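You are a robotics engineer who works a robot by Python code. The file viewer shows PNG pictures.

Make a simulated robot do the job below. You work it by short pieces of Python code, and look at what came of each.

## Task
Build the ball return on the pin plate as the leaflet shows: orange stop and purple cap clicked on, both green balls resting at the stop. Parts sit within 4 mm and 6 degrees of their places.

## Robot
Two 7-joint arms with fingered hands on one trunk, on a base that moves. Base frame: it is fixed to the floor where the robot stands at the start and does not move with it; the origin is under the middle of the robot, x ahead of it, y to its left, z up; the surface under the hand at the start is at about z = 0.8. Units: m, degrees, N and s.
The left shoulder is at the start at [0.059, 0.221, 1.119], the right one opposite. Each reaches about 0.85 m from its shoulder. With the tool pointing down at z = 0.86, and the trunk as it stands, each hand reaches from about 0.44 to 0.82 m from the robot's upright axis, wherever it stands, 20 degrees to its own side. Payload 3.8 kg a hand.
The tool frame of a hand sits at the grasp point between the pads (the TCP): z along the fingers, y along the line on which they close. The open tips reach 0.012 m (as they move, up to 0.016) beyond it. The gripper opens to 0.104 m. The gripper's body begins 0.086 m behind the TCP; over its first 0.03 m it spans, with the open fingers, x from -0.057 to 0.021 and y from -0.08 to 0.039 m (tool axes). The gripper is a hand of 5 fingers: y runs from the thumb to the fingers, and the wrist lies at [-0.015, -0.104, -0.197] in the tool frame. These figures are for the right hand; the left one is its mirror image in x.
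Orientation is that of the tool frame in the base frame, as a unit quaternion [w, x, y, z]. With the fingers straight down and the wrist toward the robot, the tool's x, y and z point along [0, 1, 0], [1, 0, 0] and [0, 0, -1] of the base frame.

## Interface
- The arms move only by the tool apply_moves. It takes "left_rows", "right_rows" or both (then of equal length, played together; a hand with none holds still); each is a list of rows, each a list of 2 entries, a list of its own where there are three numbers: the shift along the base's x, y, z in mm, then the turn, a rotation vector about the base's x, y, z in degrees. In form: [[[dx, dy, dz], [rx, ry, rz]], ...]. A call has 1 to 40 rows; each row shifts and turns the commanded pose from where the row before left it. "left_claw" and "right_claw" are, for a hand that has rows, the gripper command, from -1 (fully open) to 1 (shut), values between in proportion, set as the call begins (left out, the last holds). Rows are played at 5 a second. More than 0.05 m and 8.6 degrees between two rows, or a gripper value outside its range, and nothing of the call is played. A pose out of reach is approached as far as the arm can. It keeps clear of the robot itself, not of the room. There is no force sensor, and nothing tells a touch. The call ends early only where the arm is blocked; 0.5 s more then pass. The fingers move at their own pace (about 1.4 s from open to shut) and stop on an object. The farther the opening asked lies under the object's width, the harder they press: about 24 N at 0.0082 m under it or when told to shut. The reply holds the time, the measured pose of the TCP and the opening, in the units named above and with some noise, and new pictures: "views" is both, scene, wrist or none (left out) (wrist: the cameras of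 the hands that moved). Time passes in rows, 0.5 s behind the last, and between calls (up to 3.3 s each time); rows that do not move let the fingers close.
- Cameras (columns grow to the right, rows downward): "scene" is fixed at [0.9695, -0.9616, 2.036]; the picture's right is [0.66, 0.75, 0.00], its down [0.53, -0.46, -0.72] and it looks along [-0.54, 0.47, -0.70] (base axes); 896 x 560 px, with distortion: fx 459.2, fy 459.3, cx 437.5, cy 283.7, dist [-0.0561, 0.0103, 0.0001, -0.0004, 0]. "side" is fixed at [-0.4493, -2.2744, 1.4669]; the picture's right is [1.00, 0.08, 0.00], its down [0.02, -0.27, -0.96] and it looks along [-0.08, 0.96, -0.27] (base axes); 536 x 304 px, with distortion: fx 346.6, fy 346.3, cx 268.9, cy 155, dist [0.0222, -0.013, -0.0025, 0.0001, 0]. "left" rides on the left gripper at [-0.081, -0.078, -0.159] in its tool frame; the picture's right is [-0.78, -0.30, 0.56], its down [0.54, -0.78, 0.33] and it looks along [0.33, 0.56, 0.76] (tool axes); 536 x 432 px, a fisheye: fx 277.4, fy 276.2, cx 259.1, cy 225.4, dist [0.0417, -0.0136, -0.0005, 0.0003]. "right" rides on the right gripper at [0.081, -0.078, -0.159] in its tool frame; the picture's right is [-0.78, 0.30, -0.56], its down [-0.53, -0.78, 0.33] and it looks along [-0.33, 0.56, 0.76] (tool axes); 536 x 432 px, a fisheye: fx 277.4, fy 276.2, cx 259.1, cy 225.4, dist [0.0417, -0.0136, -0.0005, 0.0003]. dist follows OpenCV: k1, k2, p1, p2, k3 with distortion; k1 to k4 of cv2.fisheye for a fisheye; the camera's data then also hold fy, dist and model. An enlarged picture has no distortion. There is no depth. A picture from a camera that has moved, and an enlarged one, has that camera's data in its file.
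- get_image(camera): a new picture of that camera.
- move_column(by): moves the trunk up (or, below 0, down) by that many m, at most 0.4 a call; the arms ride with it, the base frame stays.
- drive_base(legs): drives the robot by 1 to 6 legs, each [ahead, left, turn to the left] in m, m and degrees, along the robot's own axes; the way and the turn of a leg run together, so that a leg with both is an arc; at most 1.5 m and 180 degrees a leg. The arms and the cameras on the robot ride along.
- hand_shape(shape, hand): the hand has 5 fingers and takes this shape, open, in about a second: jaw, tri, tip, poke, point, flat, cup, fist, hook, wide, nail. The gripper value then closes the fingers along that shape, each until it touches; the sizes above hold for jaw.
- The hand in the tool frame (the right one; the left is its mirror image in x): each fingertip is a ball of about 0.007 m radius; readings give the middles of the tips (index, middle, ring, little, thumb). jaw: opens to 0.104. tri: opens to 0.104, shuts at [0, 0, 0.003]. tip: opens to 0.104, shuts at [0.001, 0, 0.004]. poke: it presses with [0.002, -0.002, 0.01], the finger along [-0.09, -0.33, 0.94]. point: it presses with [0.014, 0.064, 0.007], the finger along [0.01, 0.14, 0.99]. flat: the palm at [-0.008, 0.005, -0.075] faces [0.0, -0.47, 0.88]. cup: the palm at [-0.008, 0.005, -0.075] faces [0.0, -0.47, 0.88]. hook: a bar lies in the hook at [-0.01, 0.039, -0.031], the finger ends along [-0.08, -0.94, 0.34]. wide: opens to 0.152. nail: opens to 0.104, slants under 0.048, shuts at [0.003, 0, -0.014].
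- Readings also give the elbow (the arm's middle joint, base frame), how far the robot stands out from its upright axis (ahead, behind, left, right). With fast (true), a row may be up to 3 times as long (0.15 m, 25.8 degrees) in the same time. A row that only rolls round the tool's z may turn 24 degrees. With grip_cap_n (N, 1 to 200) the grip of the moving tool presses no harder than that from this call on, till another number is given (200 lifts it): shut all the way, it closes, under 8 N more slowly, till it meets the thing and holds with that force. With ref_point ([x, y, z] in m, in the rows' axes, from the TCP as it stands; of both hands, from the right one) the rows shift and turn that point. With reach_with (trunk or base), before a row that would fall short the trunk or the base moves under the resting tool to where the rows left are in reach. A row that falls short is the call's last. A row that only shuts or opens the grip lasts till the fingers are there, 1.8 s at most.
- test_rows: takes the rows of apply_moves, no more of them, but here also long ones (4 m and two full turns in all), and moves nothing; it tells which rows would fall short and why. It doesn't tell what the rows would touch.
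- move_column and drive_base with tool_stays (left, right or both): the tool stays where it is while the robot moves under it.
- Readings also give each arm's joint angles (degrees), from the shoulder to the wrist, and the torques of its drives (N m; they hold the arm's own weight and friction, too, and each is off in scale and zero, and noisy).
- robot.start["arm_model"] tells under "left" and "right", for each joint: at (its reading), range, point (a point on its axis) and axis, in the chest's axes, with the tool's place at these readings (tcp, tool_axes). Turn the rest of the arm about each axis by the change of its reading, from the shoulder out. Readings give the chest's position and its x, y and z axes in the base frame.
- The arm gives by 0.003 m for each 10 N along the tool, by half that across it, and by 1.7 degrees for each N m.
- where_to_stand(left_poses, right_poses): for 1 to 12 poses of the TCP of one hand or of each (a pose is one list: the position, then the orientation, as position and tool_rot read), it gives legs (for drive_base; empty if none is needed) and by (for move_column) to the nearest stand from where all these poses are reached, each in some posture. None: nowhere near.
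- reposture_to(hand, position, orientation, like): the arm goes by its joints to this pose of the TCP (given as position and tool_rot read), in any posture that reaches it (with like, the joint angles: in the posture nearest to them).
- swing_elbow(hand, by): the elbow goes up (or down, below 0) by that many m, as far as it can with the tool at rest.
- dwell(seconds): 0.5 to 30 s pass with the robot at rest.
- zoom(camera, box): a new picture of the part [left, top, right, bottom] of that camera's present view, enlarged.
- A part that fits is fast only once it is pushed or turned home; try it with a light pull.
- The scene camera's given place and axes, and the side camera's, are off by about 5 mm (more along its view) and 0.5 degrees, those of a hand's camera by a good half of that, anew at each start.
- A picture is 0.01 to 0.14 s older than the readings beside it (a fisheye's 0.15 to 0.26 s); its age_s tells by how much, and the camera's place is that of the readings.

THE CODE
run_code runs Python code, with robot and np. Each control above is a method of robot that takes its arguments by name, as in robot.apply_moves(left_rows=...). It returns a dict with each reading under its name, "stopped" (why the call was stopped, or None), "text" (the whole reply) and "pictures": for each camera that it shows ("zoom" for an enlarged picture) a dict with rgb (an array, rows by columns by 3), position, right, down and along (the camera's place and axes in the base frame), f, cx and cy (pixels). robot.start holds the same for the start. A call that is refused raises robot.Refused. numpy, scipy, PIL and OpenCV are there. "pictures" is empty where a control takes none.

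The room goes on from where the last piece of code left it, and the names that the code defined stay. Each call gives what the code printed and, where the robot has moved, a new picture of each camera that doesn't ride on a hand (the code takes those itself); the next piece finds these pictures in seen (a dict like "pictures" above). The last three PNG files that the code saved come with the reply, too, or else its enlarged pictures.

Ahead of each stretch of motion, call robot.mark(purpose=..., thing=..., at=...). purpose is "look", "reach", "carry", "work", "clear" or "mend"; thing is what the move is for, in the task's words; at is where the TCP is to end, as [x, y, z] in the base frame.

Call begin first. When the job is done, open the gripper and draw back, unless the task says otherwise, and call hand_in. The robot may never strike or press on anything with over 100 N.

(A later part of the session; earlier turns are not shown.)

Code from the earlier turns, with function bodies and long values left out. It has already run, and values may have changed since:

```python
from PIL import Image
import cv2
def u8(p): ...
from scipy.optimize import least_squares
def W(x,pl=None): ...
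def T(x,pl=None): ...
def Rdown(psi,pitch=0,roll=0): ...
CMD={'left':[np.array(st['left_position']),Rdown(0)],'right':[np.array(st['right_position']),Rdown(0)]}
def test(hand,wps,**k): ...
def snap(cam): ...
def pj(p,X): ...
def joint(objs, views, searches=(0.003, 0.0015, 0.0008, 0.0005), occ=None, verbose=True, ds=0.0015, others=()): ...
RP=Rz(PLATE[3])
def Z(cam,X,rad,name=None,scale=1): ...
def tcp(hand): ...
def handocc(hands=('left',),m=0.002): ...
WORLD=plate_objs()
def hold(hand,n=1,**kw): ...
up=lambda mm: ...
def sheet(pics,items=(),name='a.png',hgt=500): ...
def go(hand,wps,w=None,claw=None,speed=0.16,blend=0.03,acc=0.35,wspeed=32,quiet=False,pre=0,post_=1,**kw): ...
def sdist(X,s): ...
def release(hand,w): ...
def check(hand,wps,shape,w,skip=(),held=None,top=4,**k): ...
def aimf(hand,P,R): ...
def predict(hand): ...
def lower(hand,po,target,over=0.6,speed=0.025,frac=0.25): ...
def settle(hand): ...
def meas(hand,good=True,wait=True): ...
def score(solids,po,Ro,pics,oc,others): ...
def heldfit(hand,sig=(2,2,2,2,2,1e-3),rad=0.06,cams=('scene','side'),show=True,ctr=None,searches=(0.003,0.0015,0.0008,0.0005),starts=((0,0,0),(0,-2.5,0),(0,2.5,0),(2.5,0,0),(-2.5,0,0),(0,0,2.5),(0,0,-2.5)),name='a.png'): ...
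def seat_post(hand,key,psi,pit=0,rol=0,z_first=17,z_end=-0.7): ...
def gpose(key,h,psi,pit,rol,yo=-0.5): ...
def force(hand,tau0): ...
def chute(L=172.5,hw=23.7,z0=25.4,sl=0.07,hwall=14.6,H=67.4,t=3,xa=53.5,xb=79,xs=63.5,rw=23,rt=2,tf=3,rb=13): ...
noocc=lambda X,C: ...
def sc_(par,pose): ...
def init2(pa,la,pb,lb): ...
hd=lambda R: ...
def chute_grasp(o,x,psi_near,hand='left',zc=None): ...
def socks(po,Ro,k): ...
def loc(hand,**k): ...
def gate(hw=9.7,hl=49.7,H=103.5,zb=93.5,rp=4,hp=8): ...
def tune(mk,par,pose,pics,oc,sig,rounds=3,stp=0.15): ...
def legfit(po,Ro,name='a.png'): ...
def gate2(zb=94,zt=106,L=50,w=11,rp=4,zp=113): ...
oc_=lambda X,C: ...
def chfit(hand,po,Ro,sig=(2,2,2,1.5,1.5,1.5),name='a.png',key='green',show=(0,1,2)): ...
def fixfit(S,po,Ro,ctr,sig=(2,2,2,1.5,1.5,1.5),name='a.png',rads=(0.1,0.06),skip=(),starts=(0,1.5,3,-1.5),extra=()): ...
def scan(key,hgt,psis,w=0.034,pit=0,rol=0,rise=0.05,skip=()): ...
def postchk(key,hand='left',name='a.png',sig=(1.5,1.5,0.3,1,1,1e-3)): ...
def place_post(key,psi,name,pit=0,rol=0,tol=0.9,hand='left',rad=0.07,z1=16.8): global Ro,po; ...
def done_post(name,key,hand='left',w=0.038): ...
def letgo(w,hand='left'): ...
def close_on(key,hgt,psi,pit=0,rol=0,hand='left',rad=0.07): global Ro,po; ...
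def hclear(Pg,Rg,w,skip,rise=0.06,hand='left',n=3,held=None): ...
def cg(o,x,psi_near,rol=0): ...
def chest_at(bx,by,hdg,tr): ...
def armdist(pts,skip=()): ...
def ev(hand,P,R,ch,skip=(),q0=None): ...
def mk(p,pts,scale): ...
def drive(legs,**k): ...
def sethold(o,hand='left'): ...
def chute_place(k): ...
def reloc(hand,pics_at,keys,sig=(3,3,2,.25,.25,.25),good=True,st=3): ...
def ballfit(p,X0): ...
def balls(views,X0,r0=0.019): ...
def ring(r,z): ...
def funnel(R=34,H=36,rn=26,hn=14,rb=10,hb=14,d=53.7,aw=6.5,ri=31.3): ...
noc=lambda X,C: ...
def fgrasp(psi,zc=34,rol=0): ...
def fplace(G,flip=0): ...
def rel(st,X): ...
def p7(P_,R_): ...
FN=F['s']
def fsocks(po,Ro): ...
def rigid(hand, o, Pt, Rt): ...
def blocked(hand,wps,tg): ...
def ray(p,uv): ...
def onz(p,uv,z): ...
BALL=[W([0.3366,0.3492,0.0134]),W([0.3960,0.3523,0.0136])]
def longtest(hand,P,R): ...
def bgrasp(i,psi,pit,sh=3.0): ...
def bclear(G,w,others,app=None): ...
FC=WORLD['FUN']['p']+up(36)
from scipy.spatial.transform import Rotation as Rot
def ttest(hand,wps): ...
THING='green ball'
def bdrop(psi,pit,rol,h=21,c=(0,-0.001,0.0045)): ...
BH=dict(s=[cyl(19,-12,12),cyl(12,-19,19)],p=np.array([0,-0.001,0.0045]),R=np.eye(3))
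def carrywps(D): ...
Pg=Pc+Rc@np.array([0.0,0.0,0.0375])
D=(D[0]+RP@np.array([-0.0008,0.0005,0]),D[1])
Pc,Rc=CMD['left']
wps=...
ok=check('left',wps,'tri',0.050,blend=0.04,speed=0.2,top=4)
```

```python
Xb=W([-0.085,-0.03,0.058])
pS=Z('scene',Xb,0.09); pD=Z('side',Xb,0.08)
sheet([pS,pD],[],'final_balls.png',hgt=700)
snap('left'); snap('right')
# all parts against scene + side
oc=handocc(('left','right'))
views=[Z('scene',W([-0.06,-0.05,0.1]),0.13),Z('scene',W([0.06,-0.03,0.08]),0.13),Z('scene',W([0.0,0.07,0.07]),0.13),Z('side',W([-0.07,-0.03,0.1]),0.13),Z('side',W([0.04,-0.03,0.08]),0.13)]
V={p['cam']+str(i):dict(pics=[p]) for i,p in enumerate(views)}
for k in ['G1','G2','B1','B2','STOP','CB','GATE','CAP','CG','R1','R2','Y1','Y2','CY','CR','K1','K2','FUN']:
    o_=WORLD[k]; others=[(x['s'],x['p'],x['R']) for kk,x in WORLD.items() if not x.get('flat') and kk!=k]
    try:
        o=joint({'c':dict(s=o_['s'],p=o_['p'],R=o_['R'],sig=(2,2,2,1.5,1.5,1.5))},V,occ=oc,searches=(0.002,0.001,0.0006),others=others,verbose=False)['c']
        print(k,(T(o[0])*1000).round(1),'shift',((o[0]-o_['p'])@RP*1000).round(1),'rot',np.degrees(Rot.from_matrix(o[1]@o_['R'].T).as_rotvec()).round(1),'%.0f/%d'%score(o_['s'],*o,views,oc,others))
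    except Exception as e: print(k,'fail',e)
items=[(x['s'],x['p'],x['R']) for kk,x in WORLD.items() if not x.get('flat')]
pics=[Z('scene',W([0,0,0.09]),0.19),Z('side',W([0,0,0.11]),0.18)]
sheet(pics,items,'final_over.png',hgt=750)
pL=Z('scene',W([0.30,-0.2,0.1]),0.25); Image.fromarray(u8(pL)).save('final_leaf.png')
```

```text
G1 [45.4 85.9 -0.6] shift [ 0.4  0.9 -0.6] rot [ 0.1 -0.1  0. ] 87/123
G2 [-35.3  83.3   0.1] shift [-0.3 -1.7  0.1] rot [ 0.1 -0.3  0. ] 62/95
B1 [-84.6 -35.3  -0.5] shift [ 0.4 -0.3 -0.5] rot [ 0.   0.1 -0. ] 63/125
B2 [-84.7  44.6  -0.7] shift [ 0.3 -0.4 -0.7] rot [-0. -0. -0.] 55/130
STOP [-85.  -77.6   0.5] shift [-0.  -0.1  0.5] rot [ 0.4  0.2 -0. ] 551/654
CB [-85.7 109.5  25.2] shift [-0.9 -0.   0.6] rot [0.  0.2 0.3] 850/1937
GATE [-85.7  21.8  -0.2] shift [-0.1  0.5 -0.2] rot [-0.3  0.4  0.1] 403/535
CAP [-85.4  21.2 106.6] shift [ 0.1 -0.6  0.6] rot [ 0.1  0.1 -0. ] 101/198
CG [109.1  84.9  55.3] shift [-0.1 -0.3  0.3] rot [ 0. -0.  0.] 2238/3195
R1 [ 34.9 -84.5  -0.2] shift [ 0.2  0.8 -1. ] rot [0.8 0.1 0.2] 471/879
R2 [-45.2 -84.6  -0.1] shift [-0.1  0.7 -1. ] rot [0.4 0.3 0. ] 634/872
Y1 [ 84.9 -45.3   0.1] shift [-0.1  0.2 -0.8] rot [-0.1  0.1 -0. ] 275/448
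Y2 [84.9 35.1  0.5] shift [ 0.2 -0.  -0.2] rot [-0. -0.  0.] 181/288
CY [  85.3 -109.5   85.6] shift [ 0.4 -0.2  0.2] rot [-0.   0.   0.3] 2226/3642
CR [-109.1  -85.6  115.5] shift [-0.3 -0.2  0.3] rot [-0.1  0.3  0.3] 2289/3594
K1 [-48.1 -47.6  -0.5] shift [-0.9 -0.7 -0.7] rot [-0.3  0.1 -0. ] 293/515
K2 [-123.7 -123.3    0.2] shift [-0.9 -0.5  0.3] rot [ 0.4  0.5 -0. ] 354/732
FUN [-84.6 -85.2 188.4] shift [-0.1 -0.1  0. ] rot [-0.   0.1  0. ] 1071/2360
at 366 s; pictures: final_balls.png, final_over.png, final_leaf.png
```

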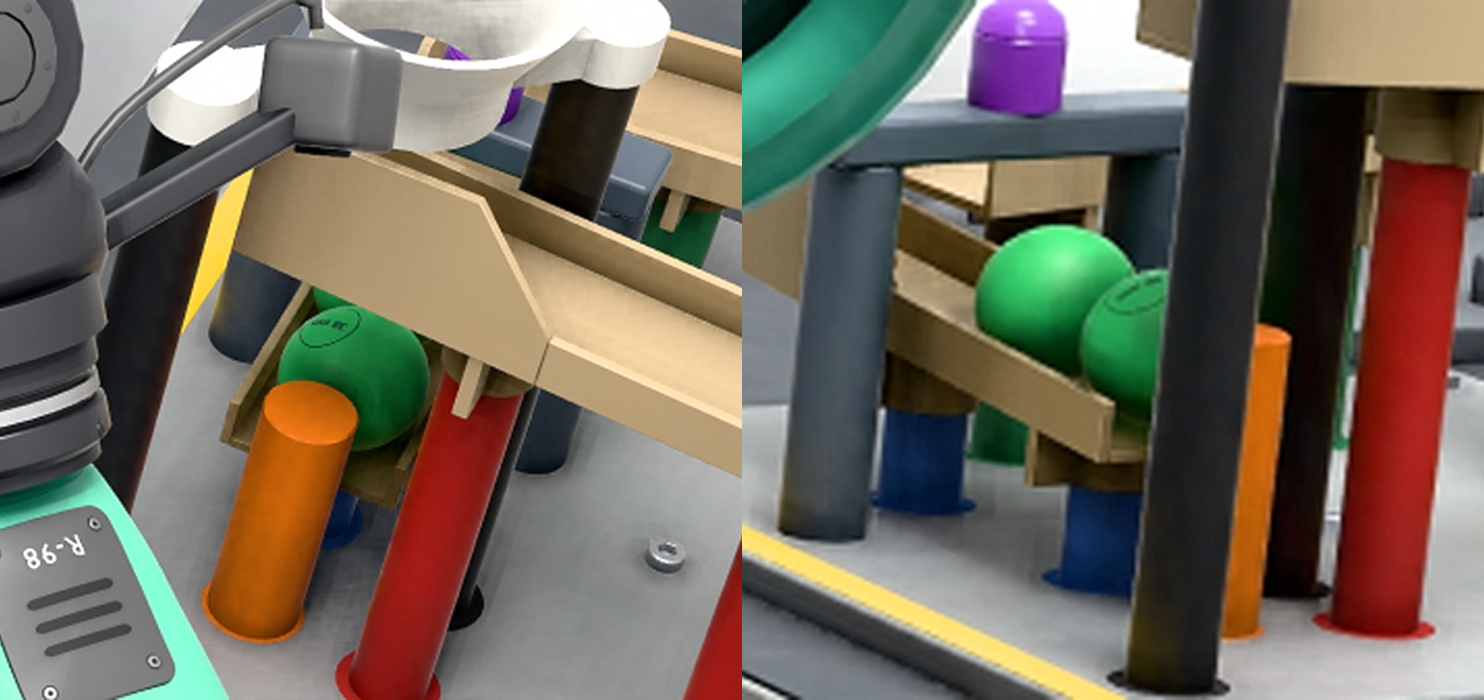

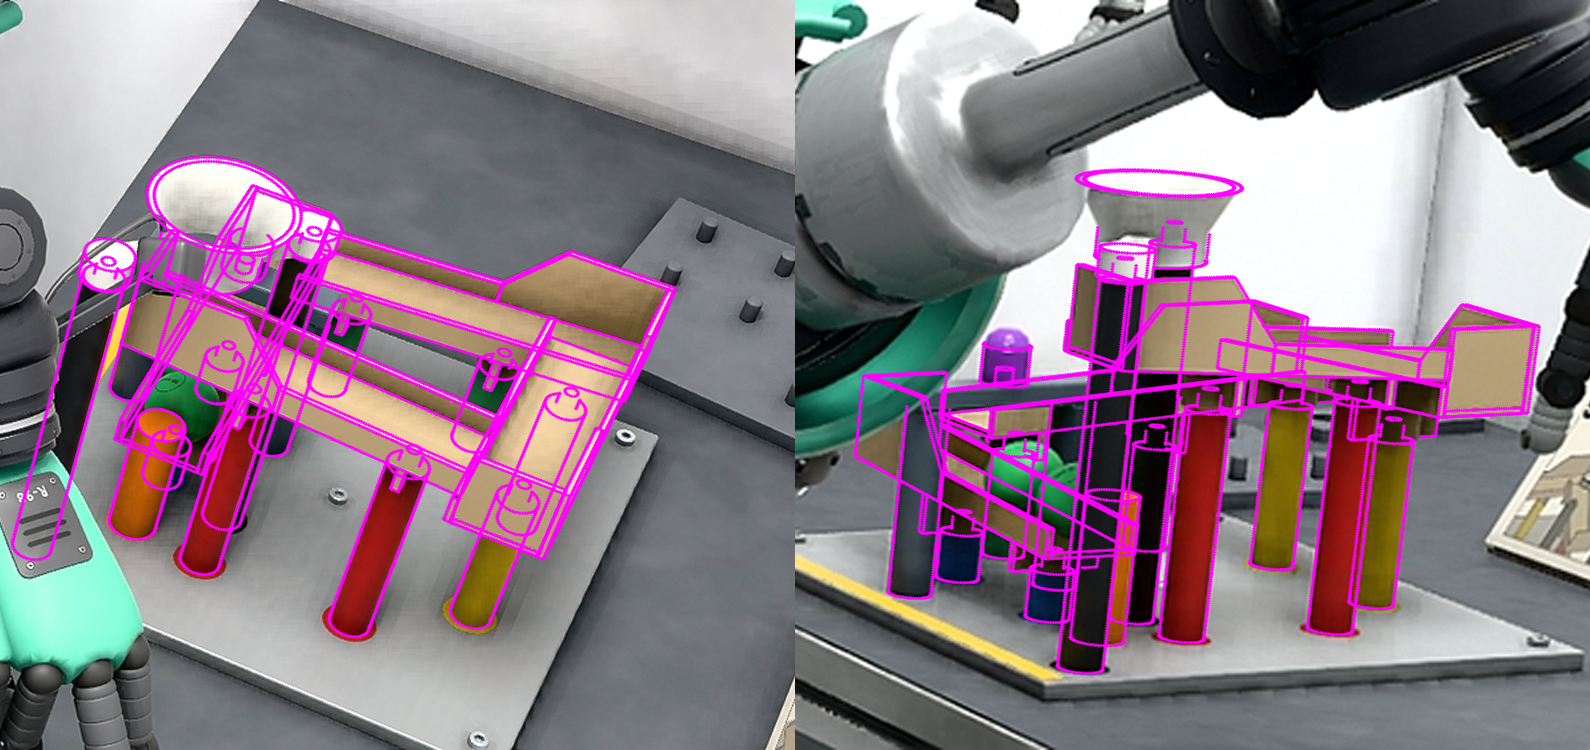

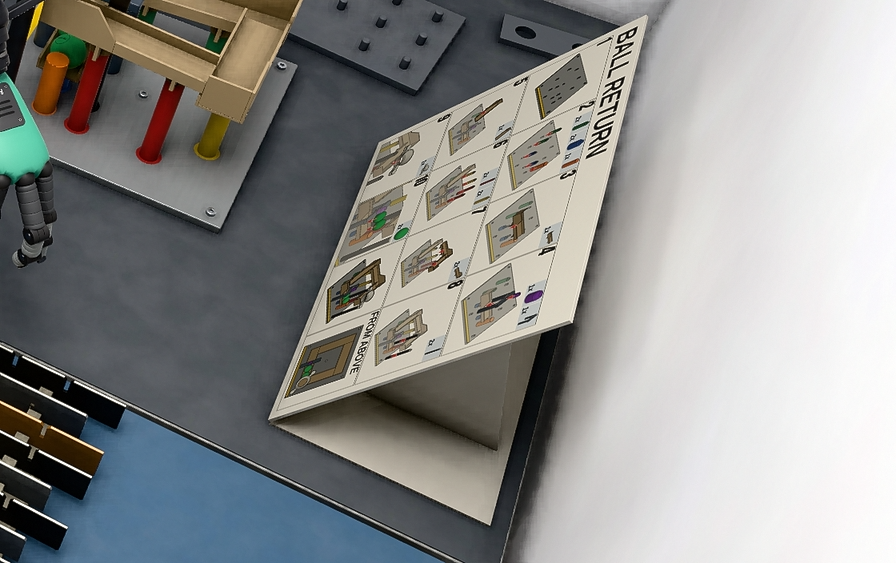

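```python
def outline(p,X,r0=0.019,n=90):
    d=X-p['position']; L=np.linalg.norm(d); d/=L; e1=np.cross(d,[0,0,1.]); e1/=np.linalg.norm(e1); e2=np.cross(d,e1)
    return pj(p,np.array([X+r0*(np.cos(t)*e1+np.sin(t)*e2) for t in np.arange(n)*2*np.pi/n]))
def rays(p):
    im=u8(p).astype(float); g=im[...,1]-0.5*(im[...,0]+im[...,2]); m=(g/(im.sum(2)/3+25)>0.33).astype('uint8'); m=cv2.morphologyEx(m,cv2.MORPH_CLOSE,np.ones((9,9),'uint8'))
    cs,_=cv2.findContours(m,cv2.RETR_EXTERNAL,cv2.CHAIN_APPROX_NONE); c_=np.vstack([c[:,0,:] for c in cs]).astype(float)
    D=np.c_[(c_-[p['cx'],p['cy']])/p['f'],np.ones(len(c_))]@np.array([p['right'],p['down'],p['along']]); return p['position'],D/np.linalg.norm(D,axis=1)[:,None]
dat=[rays(p) for p in (pS,pD)]; out=[]
for X0 in (W([-0.085,-0.048,0.052]),W([-0.085,-0.011,0.061])):
    X=X0
    for fs in (0.002,0.0008,0.0004):
        f=lambda X:np.concatenate([np.linalg.norm(np.cross(X-C_,D),axis=1)-0.019 for C_,D in dat])
        X=least_squares(f,X,loss='arctan',f_scale=fs).x
    out.append(X); print((T(X)*1000).round(1))
print('centre distance',np.linalg.norm(out[0]-out[1])*1000,'first ball to stop axis',np.linalg.norm((T(out[0])-T(WORLD['STOP']['p']))[:2])*1000, 'stop radius',WORLD['STOP']['s'][0].V[:,0].max()*1000)
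ims=[]
for p in (pS,pD):
    im=u8(p).copy()
    for X in out:
        for uv in outline(p,X): cv2.circle(im,(int(round(uv[0])),int(round(uv[1]))),1,(255,0,255),-1)
    ims.append(cv2.resize(im,(int(im.shape[1]*600/im.shape[0]),600)))
Image.fromarray(np.hstack(ims)).save('final_fit.png')
```

```text
[-82.7 -48.2  60.9]
[-90.2 -21.9  68.1]
centre distance 28.264915688354705 first ball to stop axis 29.40957608029153 stop radius 12.0
at 366 s; pictures: none, as the robot has not moved
```

View /workdir/runs/start0/final_fit.png

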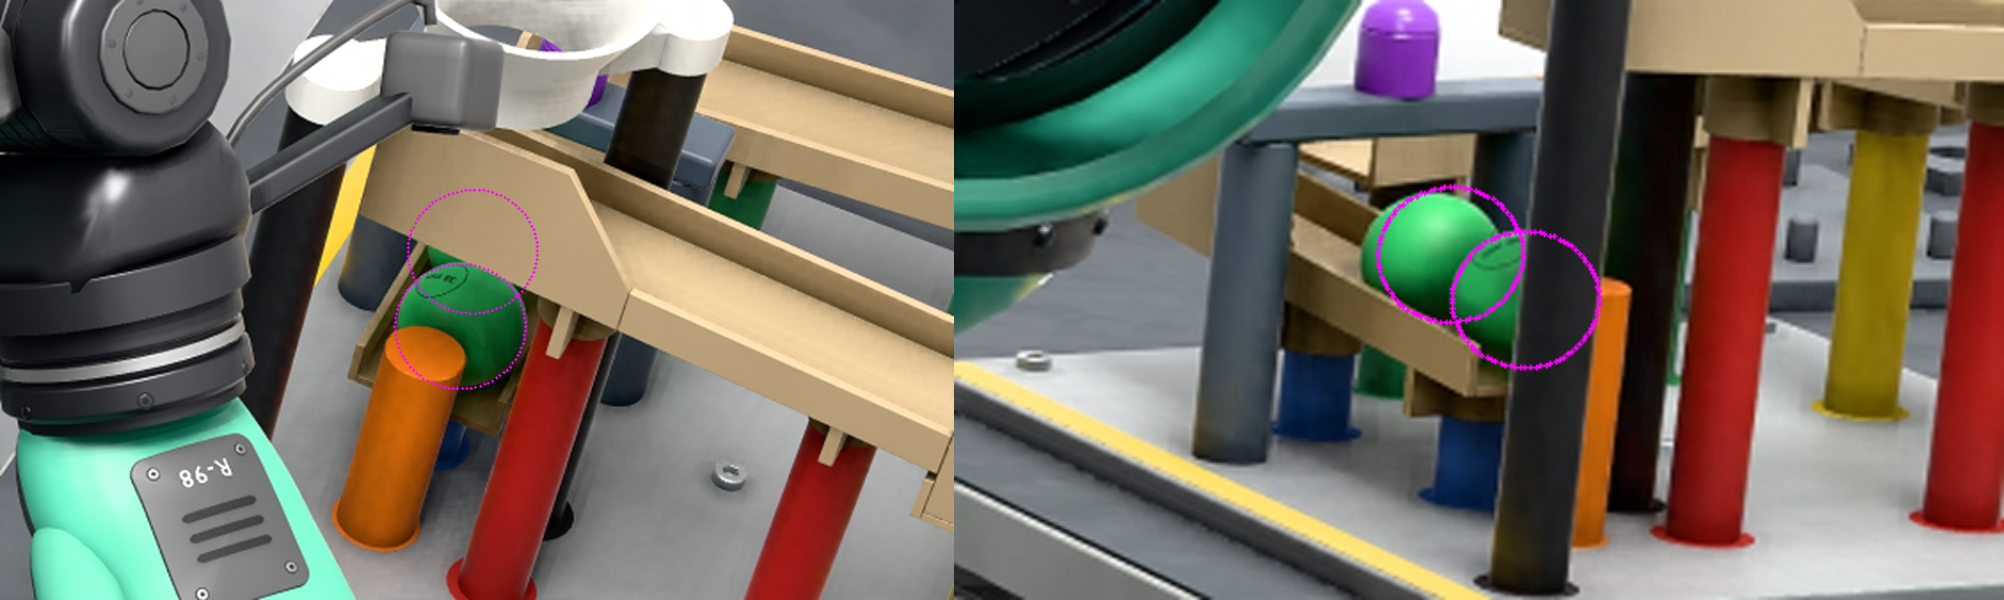

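```python
best=[]
for u in (-0.089,-0.085,-0.081):
    for v in (-0.014,-0.008,-0.002):
        for z_ in (0.063,0.067):
            X=W([u,v,z_])
            for fs in (0.0008,0.0004):
                s=least_squares(f,X,loss='arctan',f_scale=fs); X=s.x
            if np.linalg.norm(X-out[0])>0.03: best.append((int((abs(f(X))<0.0005).sum()),X))
best.sort(key=lambda t:-t[0]); 
for n,X in best[:5]: print(n,(T(X)*1000).round(1),'distance to first %.1f'%(np.linalg.norm(X-out[0])*1000))
out[1]=best[0][1]; ims=[]
for p in (pS,pD):
    im=u8(p).copy()
    for X in out:
        for uv in outline(p,X): cv2.circle(im,(int(round(uv[0])),int(round(uv[1]))),1,(255,0,255),-1)
    ims.append(cv2.resize(im,(int(im.shape[1]*600/im.shape[0]),600)))
Image.fromarray(np.hstack(ims)).save('final_fit2.png')
```

```text
127 [-75.7   8.8  59.6] distance to first 57.4
127 [-75.7   8.8  59.6] distance to first 57.4
127 [-75.7   8.8  59.6] distance to first 57.4
127 [-75.7   8.8  59.6] distance to first 57.4
110 [-88.  -10.3  64.4] distance to first 38.4
at 366 s; pictures: none, as the robot has not moved
```

View /workdir/runs/start0/final_fit2.png

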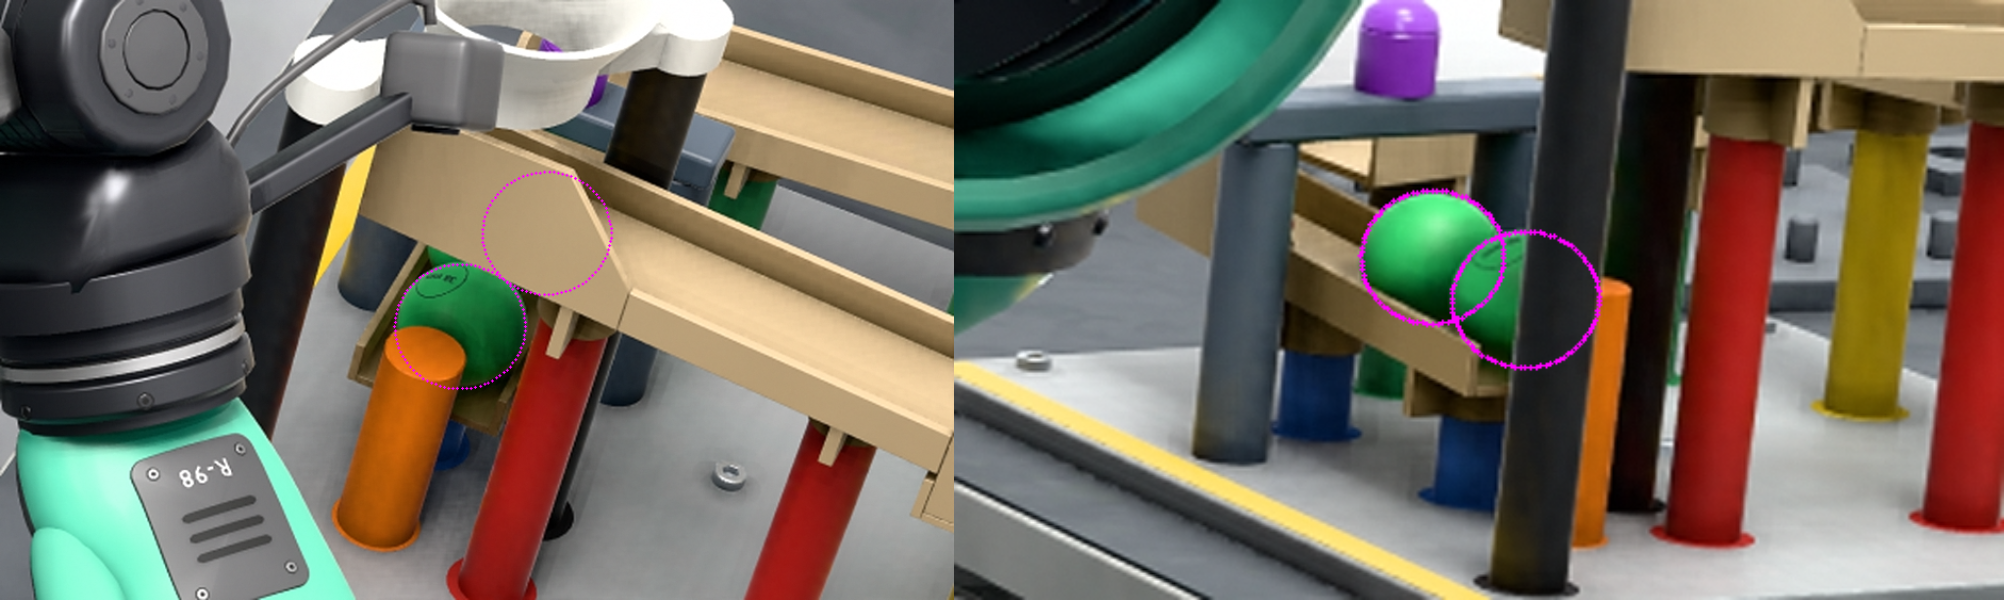

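Request:
hand_in()

```text
Handed in.
```

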